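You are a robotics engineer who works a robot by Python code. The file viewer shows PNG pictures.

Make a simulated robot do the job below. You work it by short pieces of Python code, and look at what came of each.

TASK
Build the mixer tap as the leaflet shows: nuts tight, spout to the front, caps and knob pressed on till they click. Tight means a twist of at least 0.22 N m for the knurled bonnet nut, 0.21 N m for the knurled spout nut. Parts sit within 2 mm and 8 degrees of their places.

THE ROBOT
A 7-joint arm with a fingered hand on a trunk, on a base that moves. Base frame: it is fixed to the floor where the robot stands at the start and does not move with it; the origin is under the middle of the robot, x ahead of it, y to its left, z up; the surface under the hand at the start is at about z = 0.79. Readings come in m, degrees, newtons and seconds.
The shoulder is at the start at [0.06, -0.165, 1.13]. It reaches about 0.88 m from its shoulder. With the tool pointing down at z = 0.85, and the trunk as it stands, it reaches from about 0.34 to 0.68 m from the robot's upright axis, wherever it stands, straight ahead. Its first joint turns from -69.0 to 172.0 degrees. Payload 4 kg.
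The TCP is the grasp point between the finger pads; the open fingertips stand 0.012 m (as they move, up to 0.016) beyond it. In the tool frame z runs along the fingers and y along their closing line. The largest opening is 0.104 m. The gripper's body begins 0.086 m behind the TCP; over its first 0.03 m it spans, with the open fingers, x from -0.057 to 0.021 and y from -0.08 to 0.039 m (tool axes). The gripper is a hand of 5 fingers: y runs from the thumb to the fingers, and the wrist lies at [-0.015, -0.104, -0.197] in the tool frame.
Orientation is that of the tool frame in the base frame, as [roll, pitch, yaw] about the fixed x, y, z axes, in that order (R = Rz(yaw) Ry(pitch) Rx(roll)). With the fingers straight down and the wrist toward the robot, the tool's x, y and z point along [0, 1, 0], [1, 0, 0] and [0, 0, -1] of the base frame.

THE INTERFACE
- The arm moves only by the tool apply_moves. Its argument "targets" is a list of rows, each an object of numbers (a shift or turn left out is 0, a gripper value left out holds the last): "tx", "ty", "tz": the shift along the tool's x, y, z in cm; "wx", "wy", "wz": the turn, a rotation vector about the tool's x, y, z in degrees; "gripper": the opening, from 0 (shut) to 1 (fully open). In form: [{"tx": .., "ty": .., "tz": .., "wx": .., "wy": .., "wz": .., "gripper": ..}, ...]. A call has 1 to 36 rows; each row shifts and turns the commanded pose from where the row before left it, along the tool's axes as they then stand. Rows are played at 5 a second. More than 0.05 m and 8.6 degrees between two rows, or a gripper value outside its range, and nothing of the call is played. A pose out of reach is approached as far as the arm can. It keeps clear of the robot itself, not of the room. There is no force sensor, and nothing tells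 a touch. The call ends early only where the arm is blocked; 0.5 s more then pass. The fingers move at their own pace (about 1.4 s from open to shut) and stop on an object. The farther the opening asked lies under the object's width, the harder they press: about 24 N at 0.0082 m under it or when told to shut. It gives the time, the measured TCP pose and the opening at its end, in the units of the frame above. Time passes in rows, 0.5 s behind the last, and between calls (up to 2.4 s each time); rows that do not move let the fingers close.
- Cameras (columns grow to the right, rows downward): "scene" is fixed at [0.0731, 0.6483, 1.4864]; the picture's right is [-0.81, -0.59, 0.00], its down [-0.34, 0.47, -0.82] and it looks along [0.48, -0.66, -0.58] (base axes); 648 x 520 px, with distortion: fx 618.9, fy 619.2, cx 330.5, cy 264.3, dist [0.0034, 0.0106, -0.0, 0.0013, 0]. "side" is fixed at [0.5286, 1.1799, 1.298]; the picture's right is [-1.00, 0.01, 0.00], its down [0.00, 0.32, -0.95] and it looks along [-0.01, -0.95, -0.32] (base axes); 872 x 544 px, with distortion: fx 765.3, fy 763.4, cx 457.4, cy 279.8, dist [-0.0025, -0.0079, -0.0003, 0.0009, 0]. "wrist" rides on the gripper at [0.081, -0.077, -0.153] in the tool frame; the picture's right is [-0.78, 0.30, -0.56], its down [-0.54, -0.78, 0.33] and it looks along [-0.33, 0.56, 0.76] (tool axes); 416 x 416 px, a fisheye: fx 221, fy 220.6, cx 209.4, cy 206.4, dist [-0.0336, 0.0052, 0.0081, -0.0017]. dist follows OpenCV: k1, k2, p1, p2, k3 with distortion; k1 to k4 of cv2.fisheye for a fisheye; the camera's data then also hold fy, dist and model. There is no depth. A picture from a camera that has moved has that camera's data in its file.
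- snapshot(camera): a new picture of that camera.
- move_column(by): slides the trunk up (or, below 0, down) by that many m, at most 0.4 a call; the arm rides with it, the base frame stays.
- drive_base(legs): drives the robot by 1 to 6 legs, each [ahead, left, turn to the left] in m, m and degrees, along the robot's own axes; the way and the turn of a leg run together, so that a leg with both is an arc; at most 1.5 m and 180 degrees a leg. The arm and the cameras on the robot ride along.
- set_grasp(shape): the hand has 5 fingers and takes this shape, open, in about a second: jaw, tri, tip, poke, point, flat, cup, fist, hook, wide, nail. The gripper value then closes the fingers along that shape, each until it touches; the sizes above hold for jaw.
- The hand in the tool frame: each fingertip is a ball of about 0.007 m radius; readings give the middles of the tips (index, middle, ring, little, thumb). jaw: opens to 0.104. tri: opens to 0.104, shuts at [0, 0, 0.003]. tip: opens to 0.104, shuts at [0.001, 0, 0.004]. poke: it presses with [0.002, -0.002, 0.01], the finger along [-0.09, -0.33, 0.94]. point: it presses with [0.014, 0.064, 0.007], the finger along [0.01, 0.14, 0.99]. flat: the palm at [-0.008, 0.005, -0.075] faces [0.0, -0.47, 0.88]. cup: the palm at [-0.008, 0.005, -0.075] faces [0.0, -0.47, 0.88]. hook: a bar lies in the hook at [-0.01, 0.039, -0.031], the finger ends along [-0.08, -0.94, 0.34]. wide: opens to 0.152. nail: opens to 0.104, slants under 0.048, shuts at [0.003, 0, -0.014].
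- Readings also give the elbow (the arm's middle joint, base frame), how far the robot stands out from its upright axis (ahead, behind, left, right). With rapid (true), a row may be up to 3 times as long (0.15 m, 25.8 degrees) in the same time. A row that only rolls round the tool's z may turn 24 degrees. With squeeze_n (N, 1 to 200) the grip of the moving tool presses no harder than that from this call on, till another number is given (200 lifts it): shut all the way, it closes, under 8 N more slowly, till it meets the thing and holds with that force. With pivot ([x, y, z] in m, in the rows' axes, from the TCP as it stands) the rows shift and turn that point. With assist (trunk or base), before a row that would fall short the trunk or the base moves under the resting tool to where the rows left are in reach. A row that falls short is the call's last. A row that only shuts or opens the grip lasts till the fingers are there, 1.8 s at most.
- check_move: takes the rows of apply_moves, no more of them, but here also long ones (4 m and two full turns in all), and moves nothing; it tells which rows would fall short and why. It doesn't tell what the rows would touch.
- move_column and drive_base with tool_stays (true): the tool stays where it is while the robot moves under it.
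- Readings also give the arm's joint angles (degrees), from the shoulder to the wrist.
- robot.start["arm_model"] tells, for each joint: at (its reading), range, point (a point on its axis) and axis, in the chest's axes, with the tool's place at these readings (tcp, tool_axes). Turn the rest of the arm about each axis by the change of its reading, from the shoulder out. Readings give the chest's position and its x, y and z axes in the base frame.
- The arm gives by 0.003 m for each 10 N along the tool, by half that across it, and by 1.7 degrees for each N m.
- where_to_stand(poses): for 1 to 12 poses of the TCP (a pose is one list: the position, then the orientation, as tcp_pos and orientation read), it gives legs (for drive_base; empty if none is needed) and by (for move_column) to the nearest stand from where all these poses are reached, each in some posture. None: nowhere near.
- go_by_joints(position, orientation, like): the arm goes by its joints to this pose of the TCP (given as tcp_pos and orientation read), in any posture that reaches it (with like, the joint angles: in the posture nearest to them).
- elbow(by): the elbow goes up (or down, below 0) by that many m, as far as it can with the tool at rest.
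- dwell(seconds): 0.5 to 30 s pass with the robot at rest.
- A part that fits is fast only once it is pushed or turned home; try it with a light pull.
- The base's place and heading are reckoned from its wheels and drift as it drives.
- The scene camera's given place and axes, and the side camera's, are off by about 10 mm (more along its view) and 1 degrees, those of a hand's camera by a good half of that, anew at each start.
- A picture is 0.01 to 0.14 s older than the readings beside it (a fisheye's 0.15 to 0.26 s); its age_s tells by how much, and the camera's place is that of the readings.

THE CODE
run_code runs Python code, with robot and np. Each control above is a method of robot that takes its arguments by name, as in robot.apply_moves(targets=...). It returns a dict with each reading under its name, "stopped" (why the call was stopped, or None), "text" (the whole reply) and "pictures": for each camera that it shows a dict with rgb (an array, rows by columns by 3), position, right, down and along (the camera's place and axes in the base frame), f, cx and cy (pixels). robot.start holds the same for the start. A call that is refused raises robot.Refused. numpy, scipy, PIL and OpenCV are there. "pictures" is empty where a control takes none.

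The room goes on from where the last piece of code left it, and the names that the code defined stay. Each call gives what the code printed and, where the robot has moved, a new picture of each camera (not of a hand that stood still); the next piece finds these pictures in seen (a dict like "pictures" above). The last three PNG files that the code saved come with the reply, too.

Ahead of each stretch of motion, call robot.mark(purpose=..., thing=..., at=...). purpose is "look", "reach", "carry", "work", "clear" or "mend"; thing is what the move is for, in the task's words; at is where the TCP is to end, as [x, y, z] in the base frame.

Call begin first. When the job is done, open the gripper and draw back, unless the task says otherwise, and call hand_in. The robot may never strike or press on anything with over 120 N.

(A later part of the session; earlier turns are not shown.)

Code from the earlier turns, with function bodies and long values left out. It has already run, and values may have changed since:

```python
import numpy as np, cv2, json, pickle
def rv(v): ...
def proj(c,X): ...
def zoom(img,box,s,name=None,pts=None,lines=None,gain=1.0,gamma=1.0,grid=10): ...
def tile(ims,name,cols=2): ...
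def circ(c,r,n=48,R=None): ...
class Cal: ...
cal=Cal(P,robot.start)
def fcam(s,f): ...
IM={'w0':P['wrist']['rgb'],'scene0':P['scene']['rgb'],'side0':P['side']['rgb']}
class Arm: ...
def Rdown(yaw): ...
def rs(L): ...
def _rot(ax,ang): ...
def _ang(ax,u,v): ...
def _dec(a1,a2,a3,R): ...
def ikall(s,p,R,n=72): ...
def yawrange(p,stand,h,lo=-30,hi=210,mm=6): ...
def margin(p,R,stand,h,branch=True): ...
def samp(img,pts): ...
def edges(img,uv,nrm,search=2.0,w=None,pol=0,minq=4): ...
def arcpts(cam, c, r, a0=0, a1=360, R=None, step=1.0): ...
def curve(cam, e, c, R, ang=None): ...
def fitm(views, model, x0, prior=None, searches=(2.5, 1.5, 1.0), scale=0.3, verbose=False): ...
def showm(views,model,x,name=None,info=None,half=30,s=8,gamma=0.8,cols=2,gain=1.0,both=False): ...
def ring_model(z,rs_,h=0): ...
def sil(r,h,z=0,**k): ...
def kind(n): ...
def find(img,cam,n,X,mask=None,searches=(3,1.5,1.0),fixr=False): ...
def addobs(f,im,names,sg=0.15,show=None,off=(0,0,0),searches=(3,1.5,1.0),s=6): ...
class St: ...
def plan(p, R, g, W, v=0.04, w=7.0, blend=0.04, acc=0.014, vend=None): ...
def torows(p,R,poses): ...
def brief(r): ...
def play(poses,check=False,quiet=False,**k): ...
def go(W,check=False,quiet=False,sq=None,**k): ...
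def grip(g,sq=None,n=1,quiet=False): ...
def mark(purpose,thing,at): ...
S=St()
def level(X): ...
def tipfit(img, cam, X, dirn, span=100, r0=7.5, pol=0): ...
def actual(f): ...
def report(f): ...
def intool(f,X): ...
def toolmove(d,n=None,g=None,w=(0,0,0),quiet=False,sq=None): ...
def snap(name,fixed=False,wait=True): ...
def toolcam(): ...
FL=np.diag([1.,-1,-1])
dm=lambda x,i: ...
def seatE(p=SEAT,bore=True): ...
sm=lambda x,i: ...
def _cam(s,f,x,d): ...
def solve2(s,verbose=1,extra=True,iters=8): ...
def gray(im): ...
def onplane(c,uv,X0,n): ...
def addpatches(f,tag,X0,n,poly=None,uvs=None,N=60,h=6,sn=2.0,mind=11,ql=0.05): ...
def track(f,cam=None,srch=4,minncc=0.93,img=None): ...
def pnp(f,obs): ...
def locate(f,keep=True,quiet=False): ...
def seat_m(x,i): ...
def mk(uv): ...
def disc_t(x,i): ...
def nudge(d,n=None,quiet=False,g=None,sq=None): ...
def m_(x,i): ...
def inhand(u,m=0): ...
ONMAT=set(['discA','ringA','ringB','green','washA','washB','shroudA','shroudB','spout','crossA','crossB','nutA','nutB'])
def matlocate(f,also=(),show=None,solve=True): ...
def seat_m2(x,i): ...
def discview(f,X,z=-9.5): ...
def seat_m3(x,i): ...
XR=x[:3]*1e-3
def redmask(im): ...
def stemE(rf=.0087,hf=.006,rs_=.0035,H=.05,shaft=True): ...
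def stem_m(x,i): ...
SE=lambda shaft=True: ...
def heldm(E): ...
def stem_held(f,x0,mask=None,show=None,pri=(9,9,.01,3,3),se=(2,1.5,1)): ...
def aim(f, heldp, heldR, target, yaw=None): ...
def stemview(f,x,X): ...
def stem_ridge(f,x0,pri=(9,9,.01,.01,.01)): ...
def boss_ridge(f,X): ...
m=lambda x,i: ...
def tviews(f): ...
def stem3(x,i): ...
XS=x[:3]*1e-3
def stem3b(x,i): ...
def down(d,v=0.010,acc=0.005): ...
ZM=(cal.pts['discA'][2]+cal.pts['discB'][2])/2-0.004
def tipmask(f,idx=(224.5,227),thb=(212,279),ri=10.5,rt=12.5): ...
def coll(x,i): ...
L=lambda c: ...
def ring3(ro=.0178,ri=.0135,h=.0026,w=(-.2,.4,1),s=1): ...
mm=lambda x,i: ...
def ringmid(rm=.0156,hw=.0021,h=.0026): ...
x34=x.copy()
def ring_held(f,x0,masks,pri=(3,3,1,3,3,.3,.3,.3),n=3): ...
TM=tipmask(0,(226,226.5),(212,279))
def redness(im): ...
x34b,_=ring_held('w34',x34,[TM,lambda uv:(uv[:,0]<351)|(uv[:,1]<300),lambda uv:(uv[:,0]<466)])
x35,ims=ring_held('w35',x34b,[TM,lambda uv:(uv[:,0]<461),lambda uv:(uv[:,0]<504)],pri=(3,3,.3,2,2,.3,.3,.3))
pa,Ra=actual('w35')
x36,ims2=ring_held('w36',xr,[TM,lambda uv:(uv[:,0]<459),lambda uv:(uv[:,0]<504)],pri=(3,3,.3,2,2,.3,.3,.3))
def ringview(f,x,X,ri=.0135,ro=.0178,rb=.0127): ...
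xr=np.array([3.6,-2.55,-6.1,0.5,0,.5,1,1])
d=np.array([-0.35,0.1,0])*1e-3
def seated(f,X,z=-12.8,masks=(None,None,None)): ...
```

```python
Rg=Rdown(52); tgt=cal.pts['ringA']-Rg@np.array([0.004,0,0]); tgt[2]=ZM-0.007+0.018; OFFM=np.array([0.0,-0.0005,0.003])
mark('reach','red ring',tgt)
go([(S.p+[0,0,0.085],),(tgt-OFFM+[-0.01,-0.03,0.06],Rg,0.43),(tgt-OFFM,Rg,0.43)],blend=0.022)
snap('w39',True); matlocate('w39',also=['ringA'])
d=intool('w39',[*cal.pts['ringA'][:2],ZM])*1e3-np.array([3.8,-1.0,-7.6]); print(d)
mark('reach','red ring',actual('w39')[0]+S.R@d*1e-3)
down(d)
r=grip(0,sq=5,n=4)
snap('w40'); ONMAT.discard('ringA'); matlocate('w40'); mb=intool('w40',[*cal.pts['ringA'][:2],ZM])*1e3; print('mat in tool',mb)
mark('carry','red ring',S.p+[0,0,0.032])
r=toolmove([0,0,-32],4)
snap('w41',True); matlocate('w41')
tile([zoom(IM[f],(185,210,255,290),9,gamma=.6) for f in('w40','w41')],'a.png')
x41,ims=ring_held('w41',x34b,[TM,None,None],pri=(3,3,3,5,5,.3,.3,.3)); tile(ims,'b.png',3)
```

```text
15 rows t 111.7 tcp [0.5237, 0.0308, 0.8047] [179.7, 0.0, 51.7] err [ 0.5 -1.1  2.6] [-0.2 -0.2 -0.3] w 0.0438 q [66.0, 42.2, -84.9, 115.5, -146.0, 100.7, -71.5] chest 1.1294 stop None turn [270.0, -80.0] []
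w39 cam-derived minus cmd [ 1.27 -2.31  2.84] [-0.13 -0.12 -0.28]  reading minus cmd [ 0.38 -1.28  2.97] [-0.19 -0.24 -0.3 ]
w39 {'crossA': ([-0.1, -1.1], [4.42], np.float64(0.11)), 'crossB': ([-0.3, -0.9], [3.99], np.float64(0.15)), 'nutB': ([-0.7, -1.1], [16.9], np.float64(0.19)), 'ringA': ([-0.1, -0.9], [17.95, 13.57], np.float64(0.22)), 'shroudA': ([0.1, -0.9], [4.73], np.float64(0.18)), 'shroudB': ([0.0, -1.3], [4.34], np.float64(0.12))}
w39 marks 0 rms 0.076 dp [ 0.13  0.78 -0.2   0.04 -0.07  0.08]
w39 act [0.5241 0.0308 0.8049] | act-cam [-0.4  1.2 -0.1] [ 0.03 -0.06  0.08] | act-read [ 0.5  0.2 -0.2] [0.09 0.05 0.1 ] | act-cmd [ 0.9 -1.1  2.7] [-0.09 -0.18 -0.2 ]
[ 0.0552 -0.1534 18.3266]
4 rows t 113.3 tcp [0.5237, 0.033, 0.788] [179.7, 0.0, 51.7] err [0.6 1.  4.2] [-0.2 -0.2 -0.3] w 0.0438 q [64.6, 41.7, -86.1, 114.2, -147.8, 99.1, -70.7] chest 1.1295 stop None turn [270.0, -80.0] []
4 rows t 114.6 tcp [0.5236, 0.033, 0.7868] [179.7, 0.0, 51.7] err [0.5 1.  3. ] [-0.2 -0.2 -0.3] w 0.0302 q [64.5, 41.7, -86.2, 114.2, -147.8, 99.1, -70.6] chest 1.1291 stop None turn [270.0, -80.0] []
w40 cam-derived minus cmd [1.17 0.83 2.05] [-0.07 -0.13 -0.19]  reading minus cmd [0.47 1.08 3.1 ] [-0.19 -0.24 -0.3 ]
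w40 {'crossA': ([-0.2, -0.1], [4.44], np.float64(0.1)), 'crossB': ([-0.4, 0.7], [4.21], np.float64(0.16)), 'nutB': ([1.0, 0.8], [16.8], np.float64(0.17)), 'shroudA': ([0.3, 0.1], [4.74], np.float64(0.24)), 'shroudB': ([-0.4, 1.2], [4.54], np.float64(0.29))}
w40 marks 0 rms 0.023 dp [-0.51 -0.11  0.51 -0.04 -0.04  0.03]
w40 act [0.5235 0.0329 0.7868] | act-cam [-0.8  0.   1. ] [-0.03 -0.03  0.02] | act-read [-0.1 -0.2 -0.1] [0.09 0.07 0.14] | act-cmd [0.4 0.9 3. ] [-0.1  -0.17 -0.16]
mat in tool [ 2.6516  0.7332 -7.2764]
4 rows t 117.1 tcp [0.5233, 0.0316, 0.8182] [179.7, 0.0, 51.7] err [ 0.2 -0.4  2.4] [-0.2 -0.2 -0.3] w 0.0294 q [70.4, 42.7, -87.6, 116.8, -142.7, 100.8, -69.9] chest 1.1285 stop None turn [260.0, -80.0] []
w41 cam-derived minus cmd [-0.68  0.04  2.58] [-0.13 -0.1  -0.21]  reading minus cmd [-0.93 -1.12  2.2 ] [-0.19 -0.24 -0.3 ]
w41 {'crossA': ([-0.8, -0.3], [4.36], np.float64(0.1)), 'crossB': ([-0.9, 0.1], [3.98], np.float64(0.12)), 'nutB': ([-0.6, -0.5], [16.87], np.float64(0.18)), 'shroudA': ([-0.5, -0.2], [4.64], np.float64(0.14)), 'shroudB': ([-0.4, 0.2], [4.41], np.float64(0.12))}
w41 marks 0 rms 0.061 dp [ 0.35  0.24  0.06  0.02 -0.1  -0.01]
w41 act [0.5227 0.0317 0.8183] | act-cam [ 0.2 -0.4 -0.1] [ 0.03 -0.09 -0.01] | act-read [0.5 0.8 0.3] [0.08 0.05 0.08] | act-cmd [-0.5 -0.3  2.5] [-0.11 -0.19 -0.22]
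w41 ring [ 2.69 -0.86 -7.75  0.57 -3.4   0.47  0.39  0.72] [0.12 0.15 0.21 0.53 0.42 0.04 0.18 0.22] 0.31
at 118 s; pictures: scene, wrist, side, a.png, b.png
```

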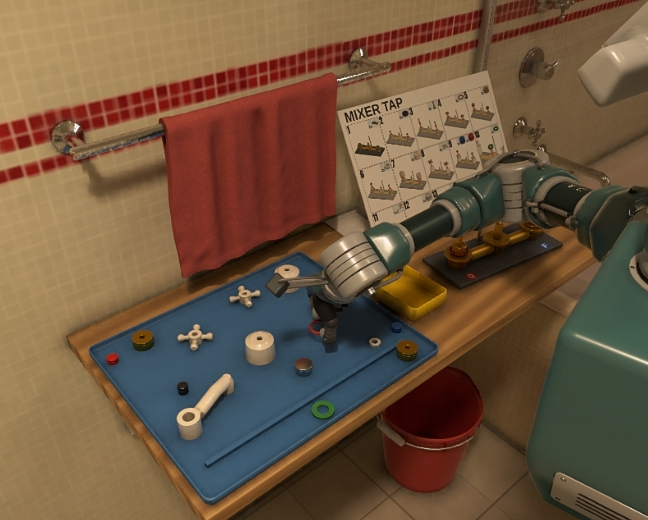

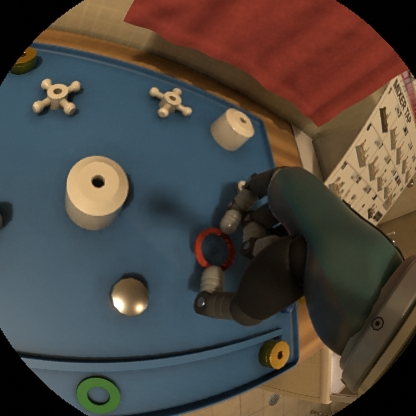

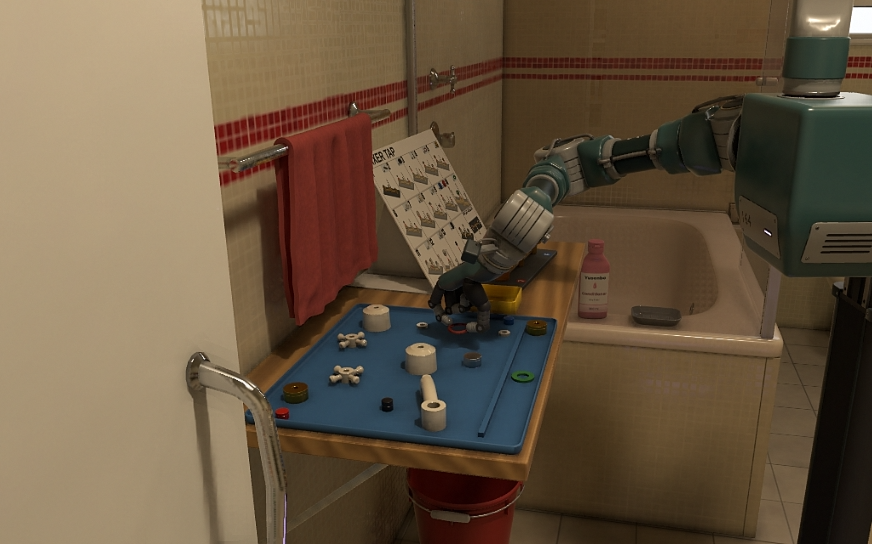

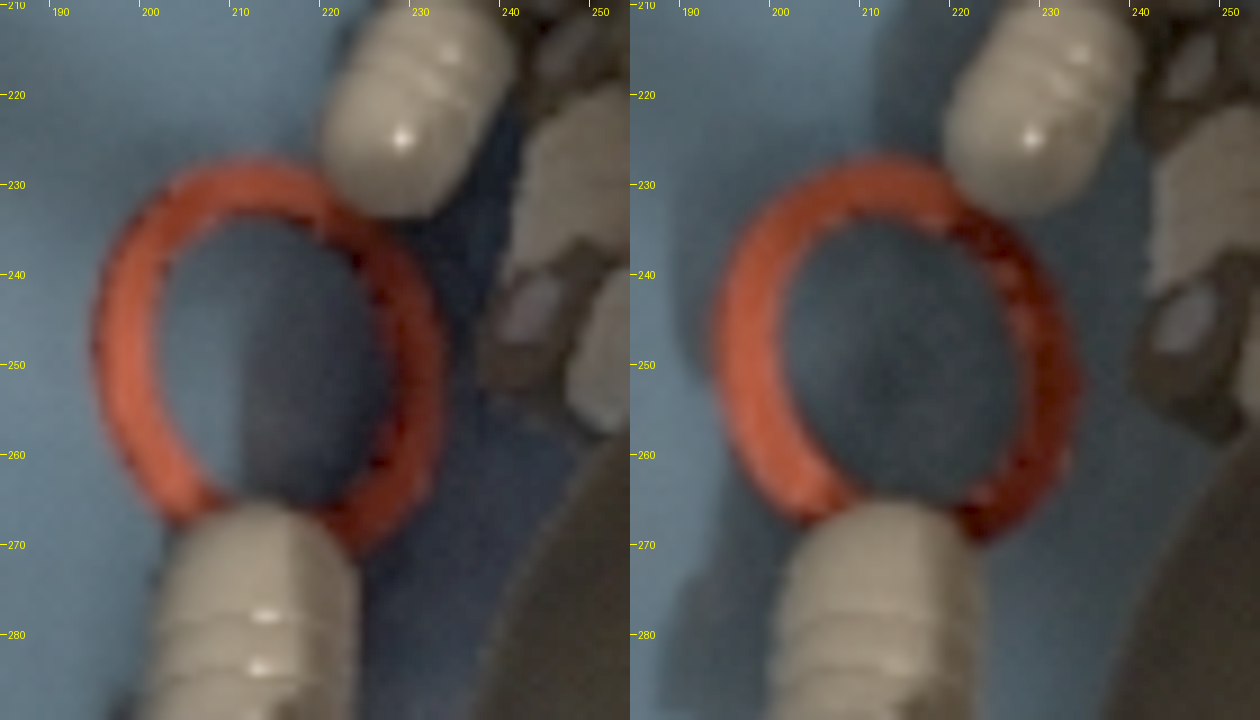

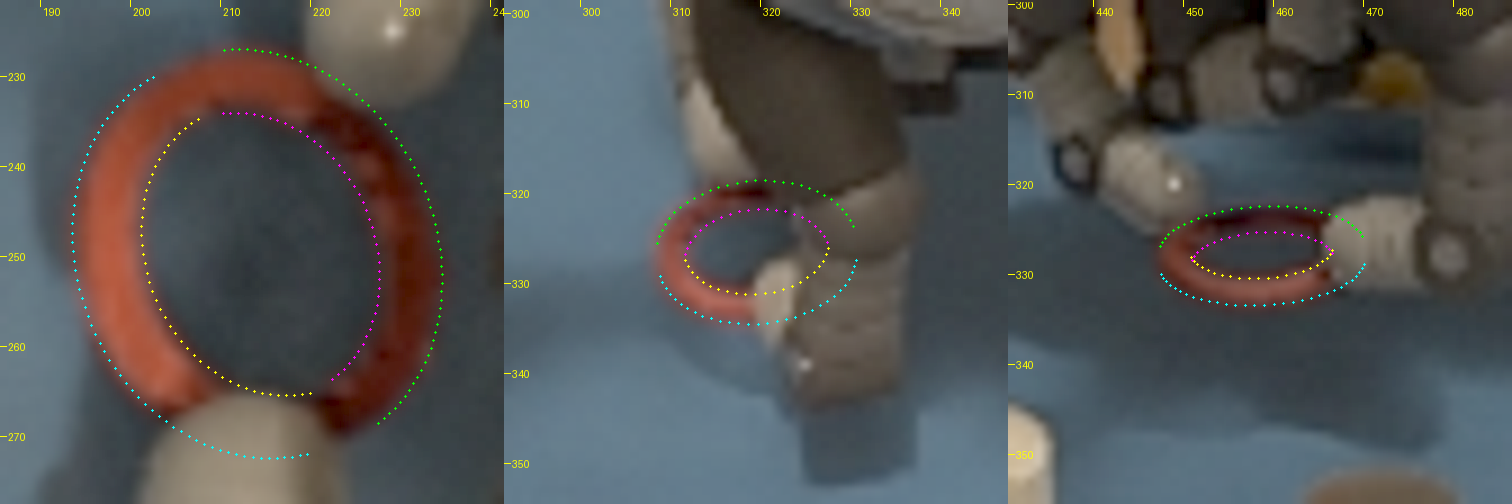

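```python
hp=x41[:3]*1e-3; Rg=Rdown(40)@rv([x41[3],x41[4],0]).T; OFFR=np.array([-0.0018,-0.0007,0.004])
tgt=XR-Rg@hp+[0,0,0.005]
Wp=[(S.p+[0,0,0.05],),(np.array([0.40,-0.25,0.93]),Rdown(46)),(tgt-OFFR+[0,0.03,0.08],Rg),(tgt-OFFR+[0,0,0.068],Rg),(tgt-OFFR+[0,0,0.03],Rg)]
mark('carry','red ring',tgt); poses=plan(S.p,S.R,S.g,Wp,blend=0.03,vend=1.0); poses+=plan(*poses[-1],[(tgt-OFFR,Rg)],v=0.008,acc=0.006); play(poses)
snap('w42',True); addobs('w42','w42',['F']); locate('w42'); report('w42')
Xf=ringview('w42',x41,XR)
tile(showm(tviews('w42'),ringmid(),x41,half=28,s=9,gamma=.6,both=True),'b.png',2)
```

```text
24 rows t 123.3 tcp [0.3576, -0.477, 0.8459] [179.3, -3.6, 39.9] err [-2.4  0.   3.5] [ 0.  -0.2 -0.1] w 0.0293 q [75.6, 109.9, -96.3, 98.5, -119.2, 40.9, -122.3] chest 1.1316 stop None turn [170.0, -20.0] []
w42 cam-derived minus cmd [-0.09 -1.08  5.3 ] [ 0.02 -0.18 -0.05]  reading minus cmd [-2.54  0.    3.49] [ 0.03 -0.24 -0.12]
w42 {'F': ([-1.3, -0.6], [10.86], np.float64(0.32))}
w42 marks 75 rms 0.042 dp [ 0.49 -0.31 -0.64  0.01 -0.03 -0.04]
w42 act [ 0.3592 -0.4779  0.8462] | act-cam [-0.7  0.2 -1.5] [ 0.01 -0.03 -0.04] | act-read [ 1.7 -0.9  0.3] [-0.    0.02  0.03] | act-cmd [-0.8 -0.9  3.8] [ 0.03 -0.21 -0.1 ]
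seat - ring [-0.9459  0.157  -4.7555] axis [-0.0037 -0.0005  1.    ]
at 124 s; pictures: scene, wrist, side, a.png, b.png
```

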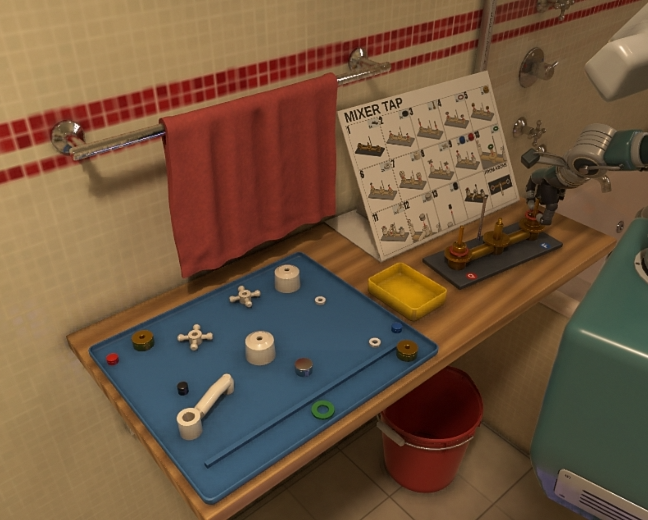

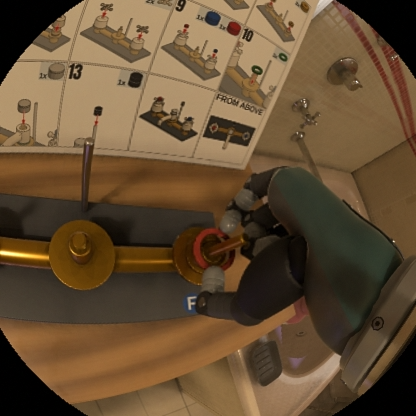

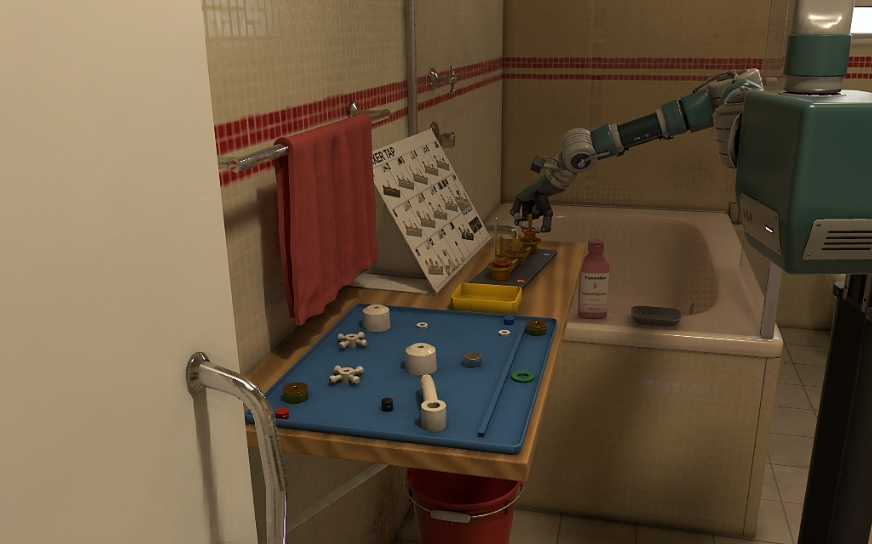

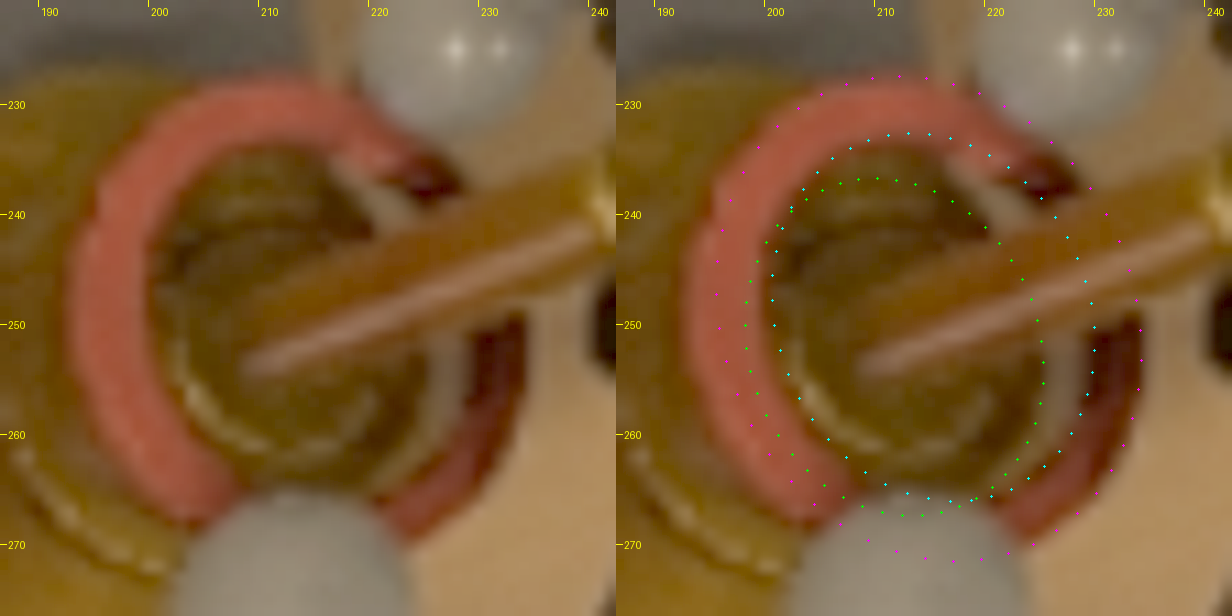

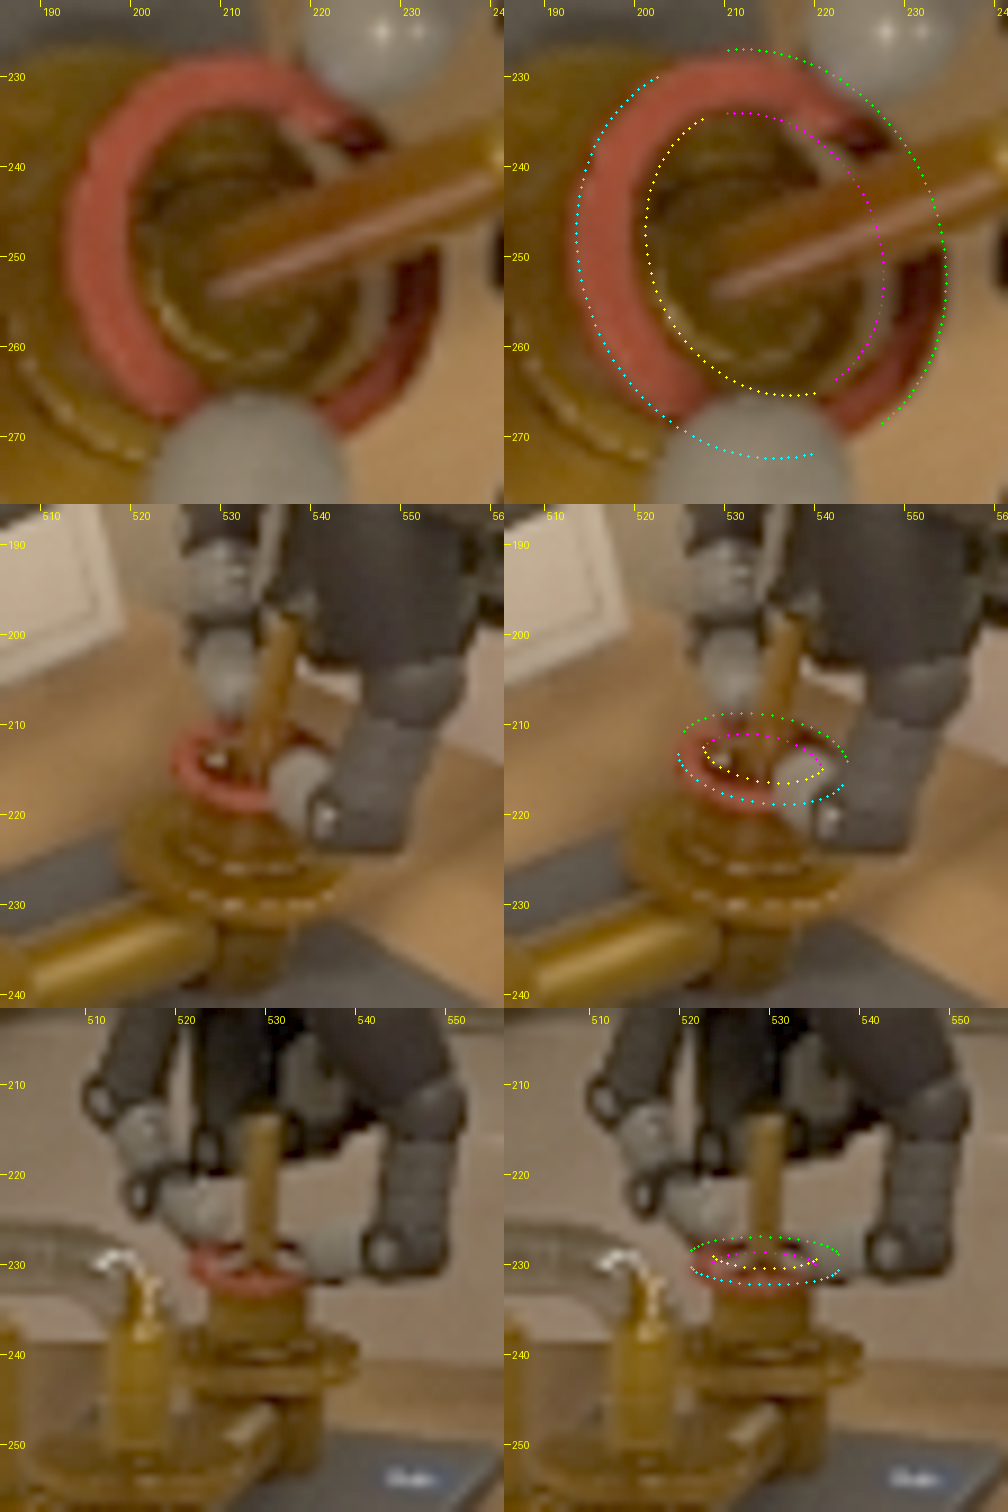

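```python
mark('carry','red ring',actual('w42')[0]+[0,0,-0.015])
d=np.array([-1.1,0.0,0])*1e-3
play([(S.p+d+[0,0,-z*1e-3],S.R,0) for z in(1.2,3.2,5.5,8,11,14)])
snap('w43',True); locate('w43'); report('w43')
Xf=ringview('w43',x41,XR)
tile(showm(tviews('w43'),ringmid(),x41,half=28,s=9,gamma=.6,both=True)[2:],'b.png',2)
```

```text
6 rows t 125.1 tcp [0.356, -0.4788, 0.8373] [179.0, -3.8, 39.8] err [-2.9 -1.8  8.9] [-0.1 -0.6 -0.2] w 0.0302 q [75.1, 109.5, -97.7, 97.9, -120.7, 38.9, -120.4] chest 1.1315 stop None turn [170.0, -10.0] []
w43 cam-derived minus cmd [-0.15 -0.92  8.68] [-0.14 -0.62 -0.04]  reading minus cmd [-2.94 -1.8   8.59] [-0.07 -0.58 -0.24]
w43 marks 67 rms 0.043 dp [ 0.78 -0.41 -0.   -0.    0.04 -0.12]
w43 act [ 0.3582 -0.4788  0.837 ] | act-cam [-0.6 -0.8 -0. ] [-0.    0.04 -0.12] | act-read [2.2 0.  0. ] [-0.08  0.    0.09] | act-cmd [-0.8 -1.8  8.6] [-0.15 -0.58 -0.16]
seat - ring [0.1352 1.0502 4.3647] axis [-0.0101  0.0026  0.9999]
at 126 s; pictures: scene, wrist, side, a.png, b.png
```

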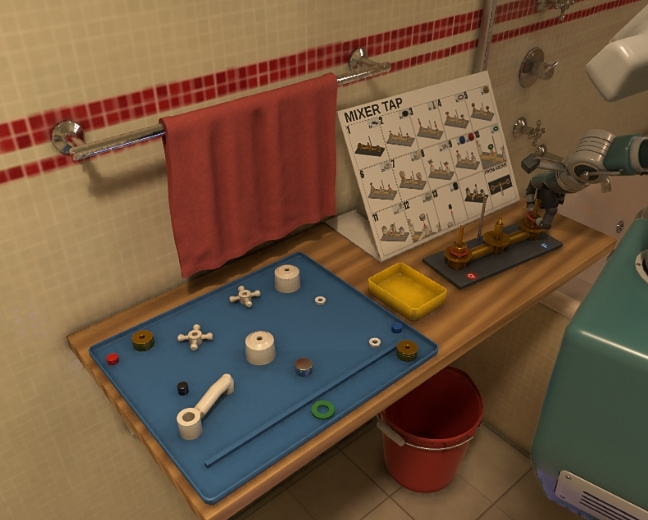

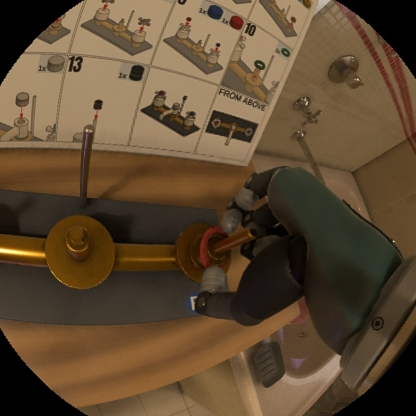

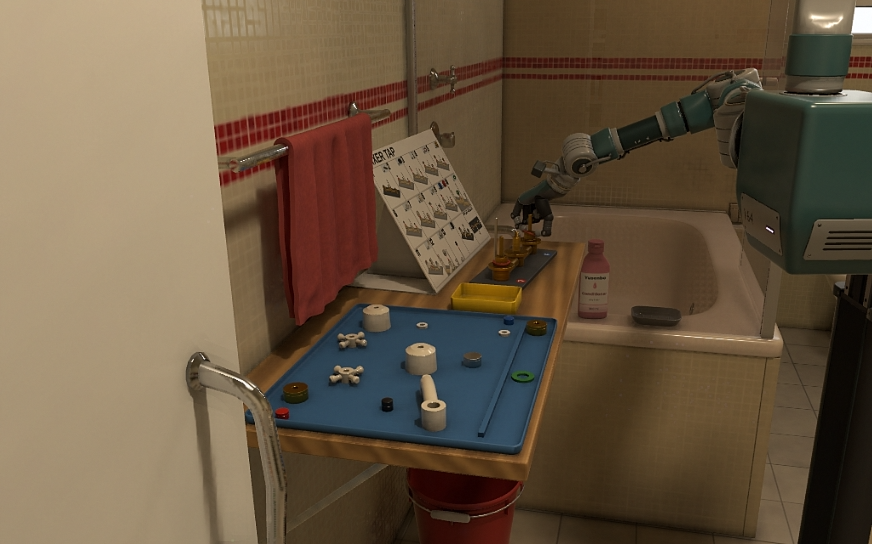

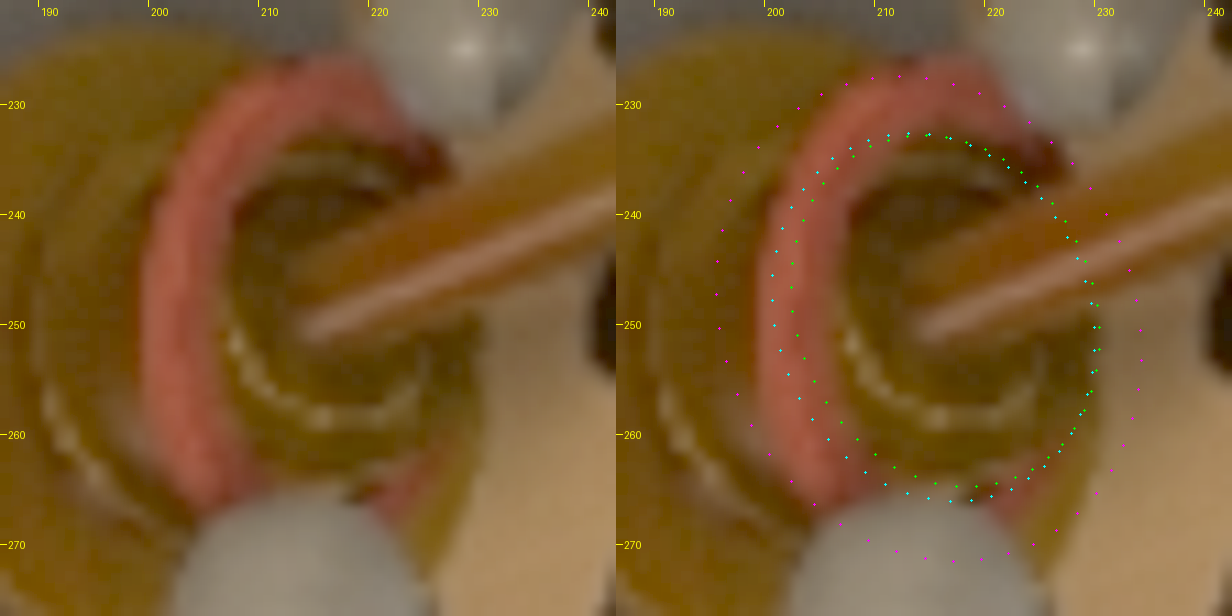

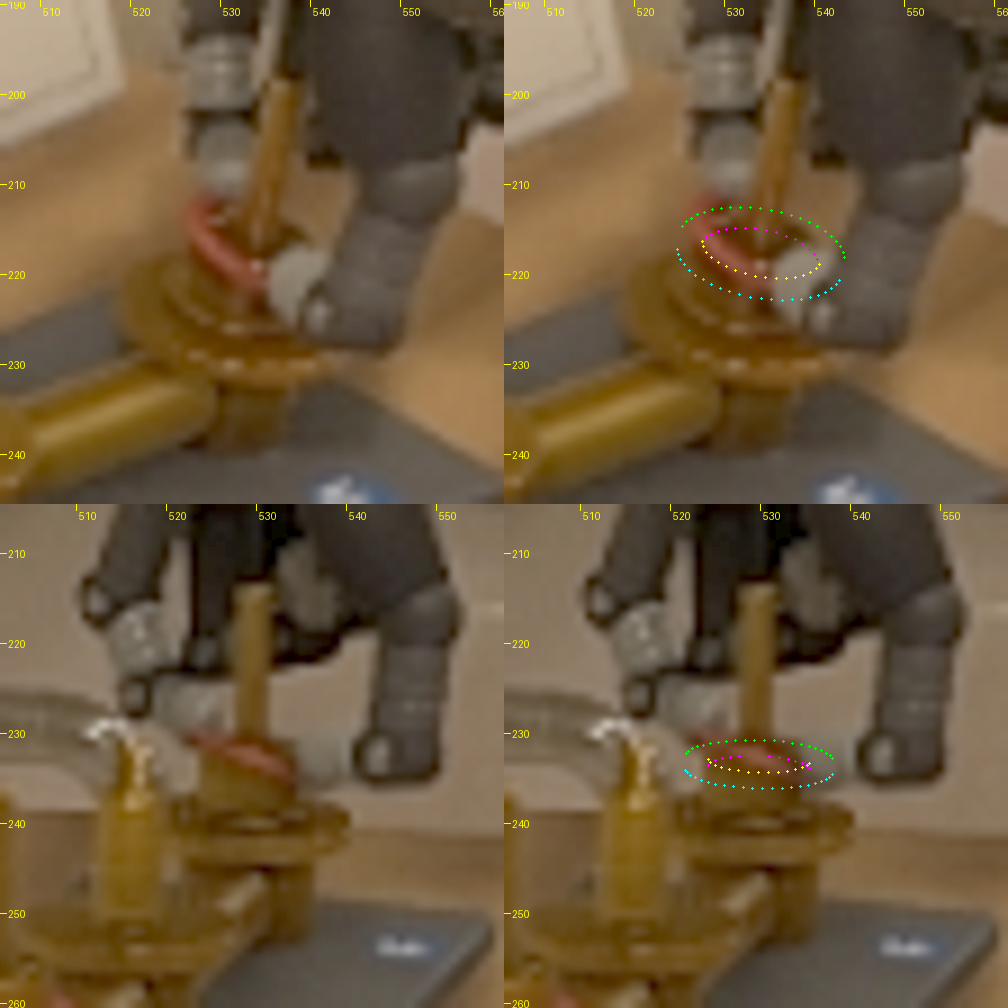

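```python
mark('mend','red ring',actual('w43')[0]+[0,0,0.014])
d=S.R@np.array([0.0012,0,0])
play([(S.p+d*k+[0,0,z*1e-3],S.R,0) for k,z in((.5,5),(1,10),(1,15),(1,19.5))])
snap('w44',True); locate('w44'); report('w44')
x0=x41.copy(); x0[4]=18
x44,ims=ring_held('w44',x0,[tipmask(0,(228,224),(213,277)),lambda uv:uv[:,0]<535,lambda uv:uv[:,0]<532],pri=(3,3,3,5,15,.3,.3,.3)); tile(ims+[zoom(IM['w44'],(186,222,242,278),9,gamma=.6)],'b.png',2)
Xf=ringview('w44',x44,XR)
```

```text
4 rows t 126.7 tcp [0.3584, -0.4763, 0.8505] [179.2, -3.6, 39.9] err [-1.5 -0.1  2.5] [-0.  -0.3 -0.1] w 0.0292 q [74.8, 110.3, -94.9, 99.0, -118.7, 41.5, -122.5] chest 1.1321 stop None turn [180.0, -20.0] []
w44 cam-derived minus cmd [-0.5  -0.24  2.75] [ 0.06 -0.24 -0.14]  reading minus cmd [-1.46 -0.47  2.11] [-0.03 -0.16 -0.22]
w44 marks 82 rms 0.048 dp [ 0.25 -0.46  0.66 -0.01  0.03  0.08]
w44 act [ 0.3591 -0.4771  0.8511] | act-cam [-0.2 -0.6  0.3] [-0.01  0.03  0.08] | act-read [ 0.7 -0.4  1. ] [ 0.08 -0.05  0.17] | act-cmd [-0.7 -0.8  3.1] [ 0.05 -0.21 -0.05]
w44 ring [ 2.77 -0.57 -6.66 -1.76 16.55  0.9   0.61  0.77] [0.17 0.19 0.27 0.5  0.39 0.09 0.36 0.41] 0.33
seat - ring [-1.1729 -0.5142 -8.5972] axis [-0.2905 -0.1893  0.938 ]
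at 127 s; pictures: scene, wrist, side, b.png, a.png
```

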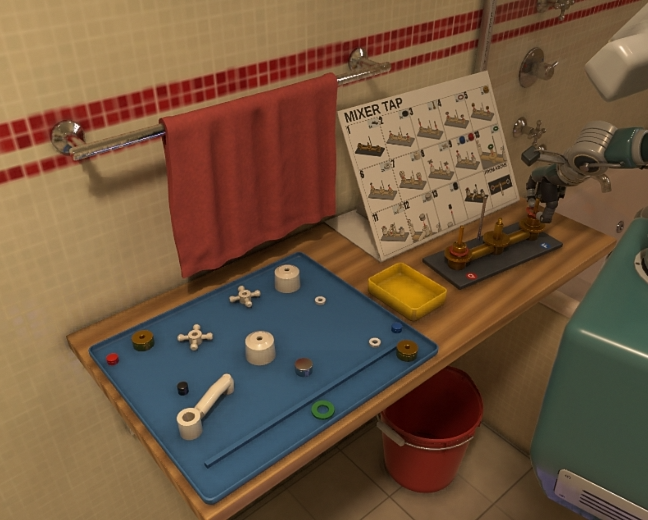

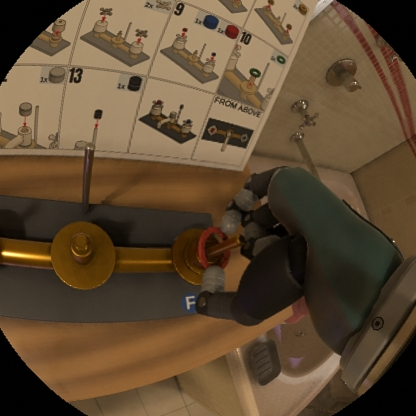

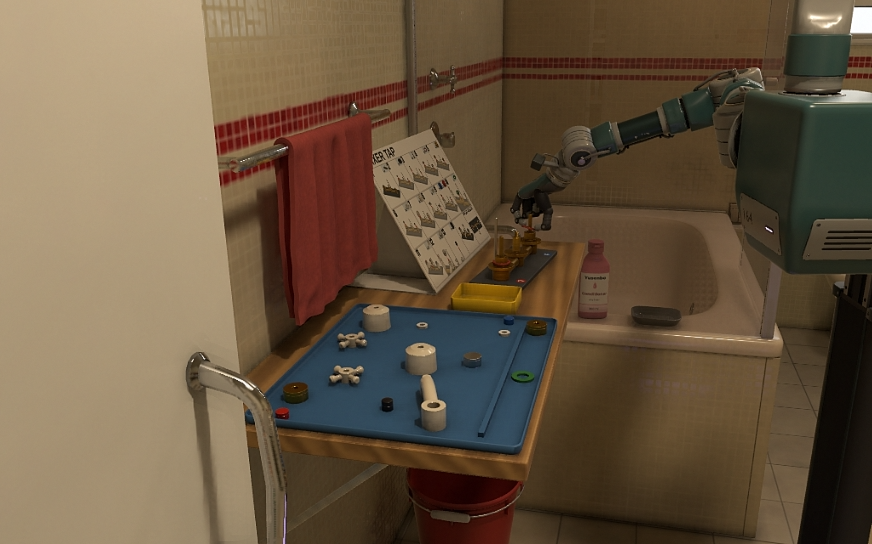

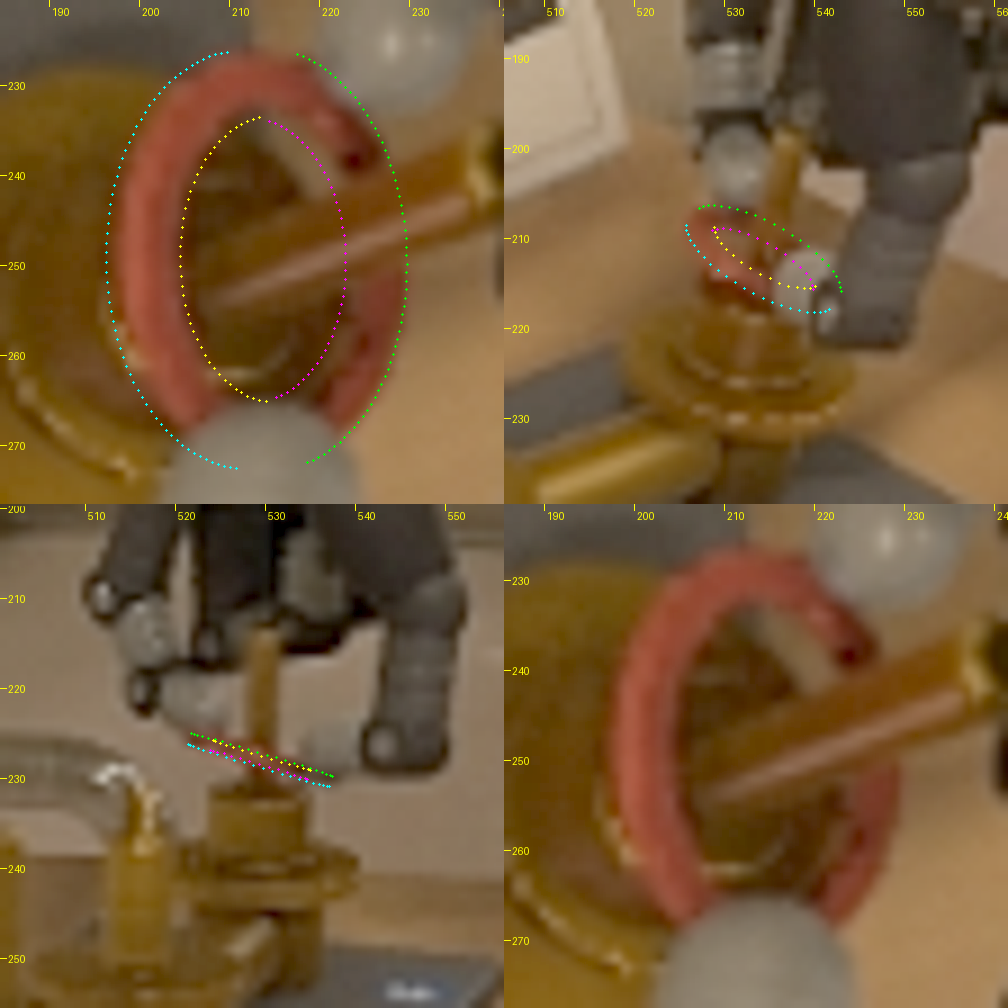

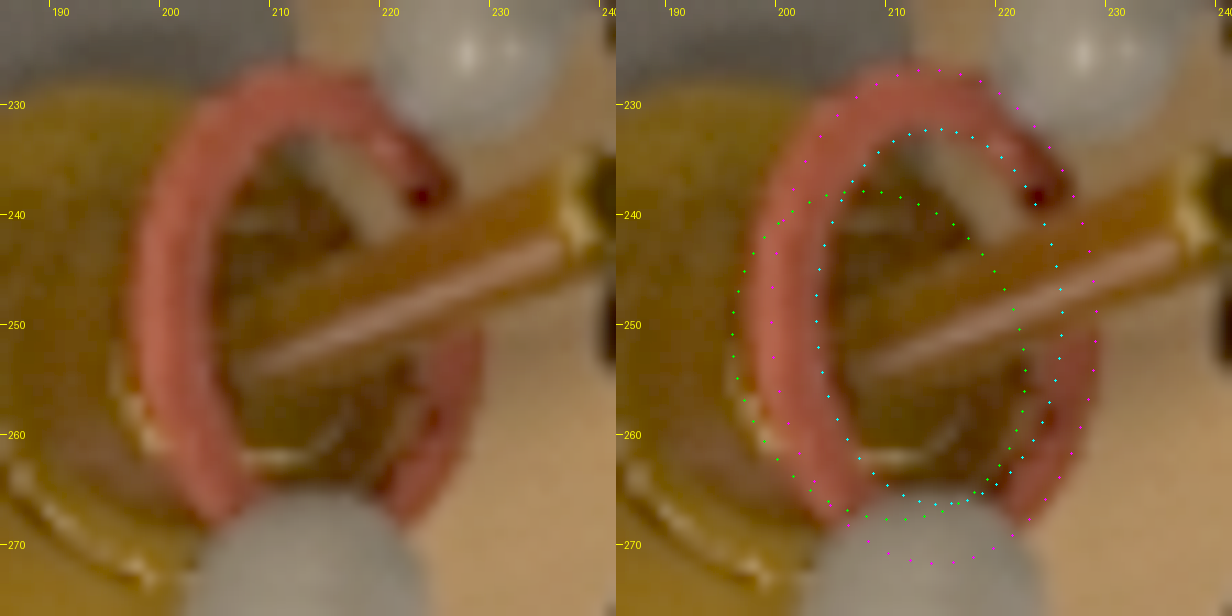

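```python
mark('mend','red ring',actual('w44')[0]+[0,0,-0.007])
d=S.R@np.array([0.0015,0,0]); d[2]=0
play([(S.p+d+[0,0,-z*1e-3],S.R,0) for z in(1.5,4,6,7.6)])
snap('w45',True); locate('w45'); report('w45')
x0=x44.copy(); x0[4]=0
x45,ims=ring_held('w45',x0,[tipmask(0,(228,224),(213,277)),lambda uv:uv[:,0]<535,lambda uv:uv[:,0]<532],pri=(3,3,1,5,15,.3,.3,.3)); tile(ims+[zoom(IM['w45'],(186,222,242,278),9,gamma=.6)],'b.png',2)
Xf=ringview('w45',x45,XR)
```

```text
4 rows t 128.3 tcp [0.3595, -0.4753, 0.8449] [179.3, -3.5, 39.8] err [-1.5 -0.   4.5] [-0.  -0.2 -0.2] w 0.0286 q [74.5, 109.8, -95.9, 98.7, -119.6, 40.5, -121.3] chest 1.1321 stop None turn [180.0, -20.0] []
w45 cam-derived minus cmd [-0.65 -1.3   3.88] [-0.01 -0.27 -0.08]  reading minus cmd [-1.6  -0.03  4.51] [-0.03 -0.16 -0.22]
w45 marks 72 rms 0.041 dp [-0.24 -0.18 -0.49  0.05  0.09 -0.  ]
w45 act [ 0.3596 -0.4761  0.8441] | act-cam [-0.7  0.5 -0.2] [ 0.05  0.09 -0.  ] | act-read [ 0.2 -0.8 -0.8] [ 0.07 -0.02  0.15] | act-cmd [-1.4 -0.8  3.7] [ 0.04 -0.18 -0.08]
w45 ring [ 3.22 -0.35 -4.44 -4.06 -7.4   1.01  1.4   0.44] [0.23 0.22 0.41 0.88 0.72 0.05 0.38 0.82] 0.36
seat - ring [-2.2914 -1.6317  0.5825] axis [-0.0013  0.1058  0.9944]
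at 129 s; pictures: scene, wrist, side, b.png, a.png
```

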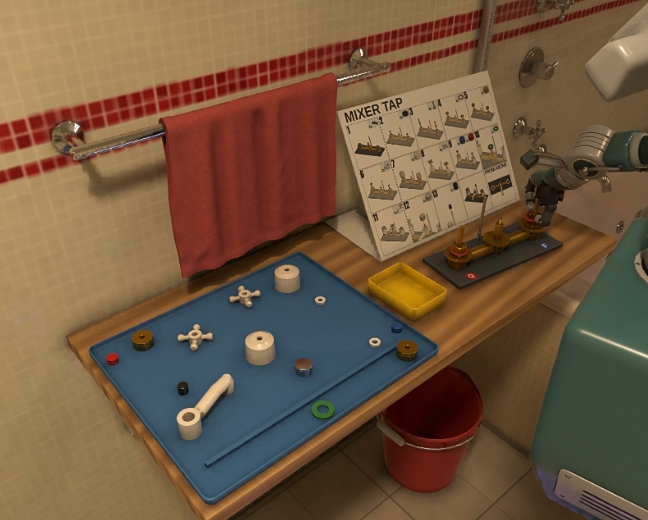

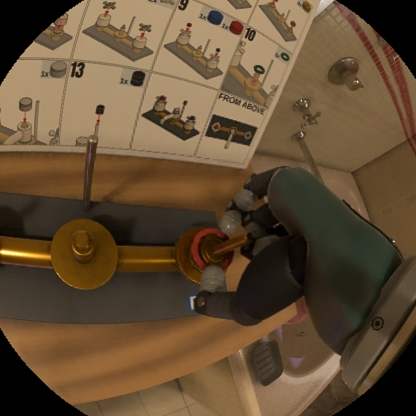

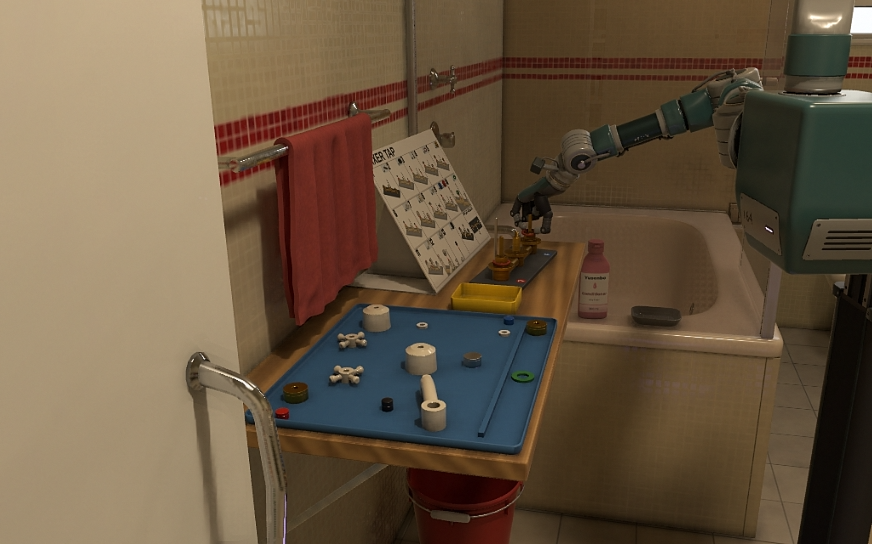

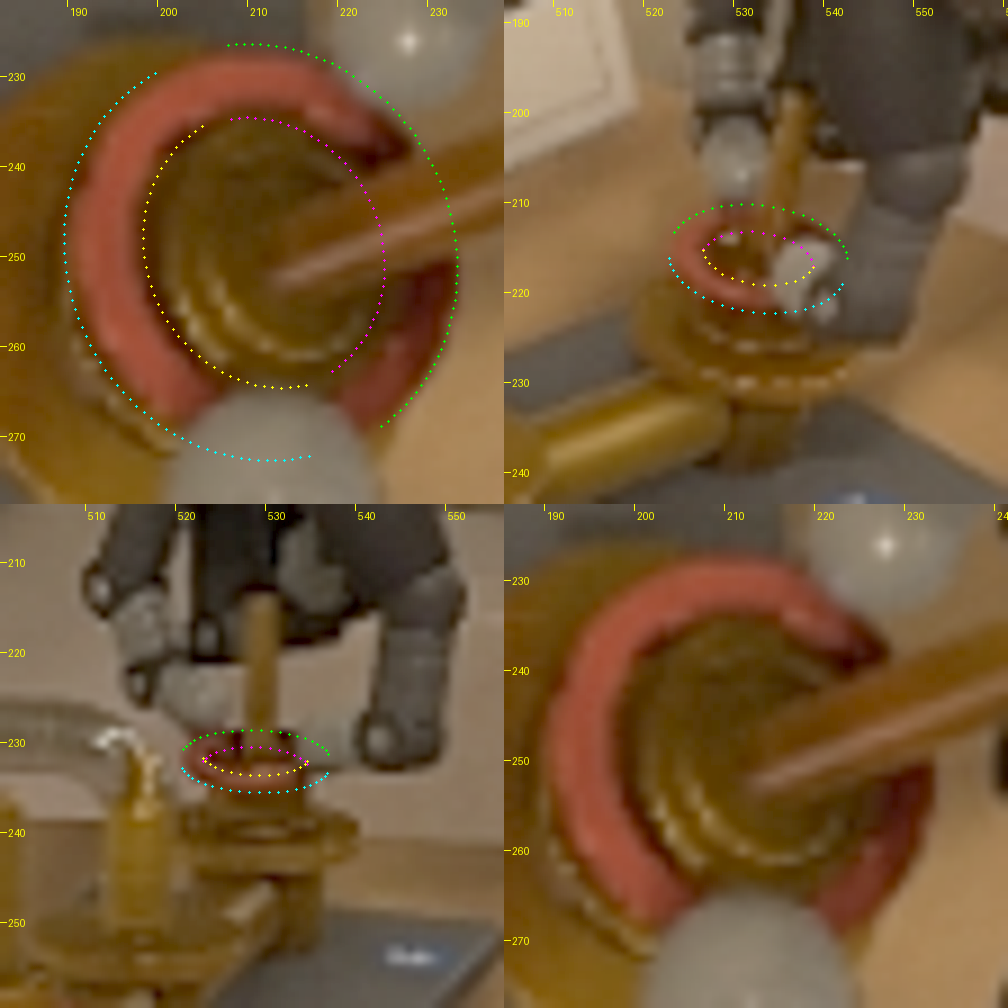

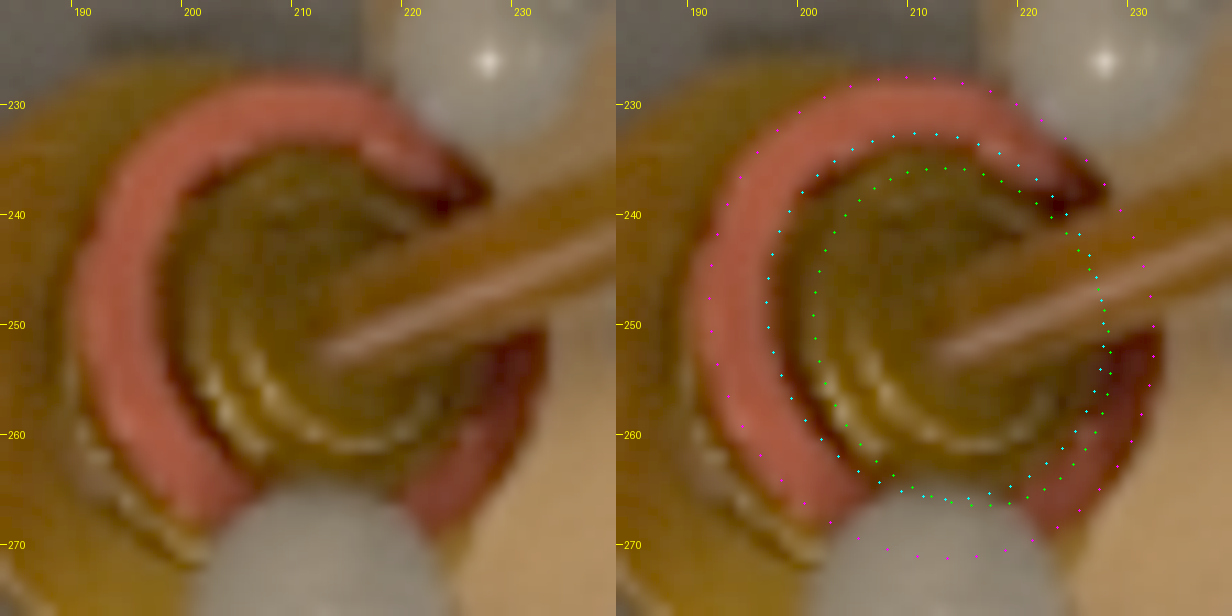

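```python
nudge([-1.95,-1.4,0.2],2)
snap('w46',True); locate('w46'); report('w46')
x46,ims=ring_held('w46',x45,[tipmask(0,(228,224),(213,277)),lambda uv:uv[:,0]<535,lambda uv:uv[:,0]<532],pri=(3,3,1,5,15,.3,.3,.3)); tile(ims+[zoom(IM['w46'],(186,222,242,278),9,gamma=.6)],'b.png',2)
Xf=ringview('w46',x46,XR)
```

```text
2 rows t 129.6 tcp [0.3584, -0.4769, 0.8447] [179.2, -3.6, 39.9] err [-0.7 -0.2  4.1] [-0.  -0.3 -0.1] w 0.0287 q [74.4, 110.1, -95.8, 98.8, -119.5, 40.3, -121.5] chest 1.1321 stop None turn [180.0, -20.0] []
w46 cam-derived minus cmd [-1.14 -1.01  4.06] [-0.05 -0.22 -0.13]  reading minus cmd [-0.65 -0.03  4.11] [ 0.09 -0.31 -0.12]
w46 marks 72 rms 0.046 dp [-0.39  0.39 -0.17  0.09  0.02  0.05]
w46 act [ 0.3578 -0.4768  0.8445] | act-cam [-0.1  0.9 -0.1] [0.09 0.02 0.05] | act-read [-0.6 -0.1 -0.2] [-0.06  0.11  0.04] | act-cmd [-1.3 -0.1  3.9] [ 0.04 -0.2  -0.09]
w46 ring [ 2.6   0.35 -3.24 -6.42 -3.34  1.15  1.39  0.16] [0.16 0.18 0.29 0.79 0.49 0.05 0.24 0.67] 0.3
seat - ring [-0.4646 -0.0601  1.3965] axis [-0.0821  0.0922  0.9924]
at 130 s; pictures: scene, wrist, side, b.png, a.png
```

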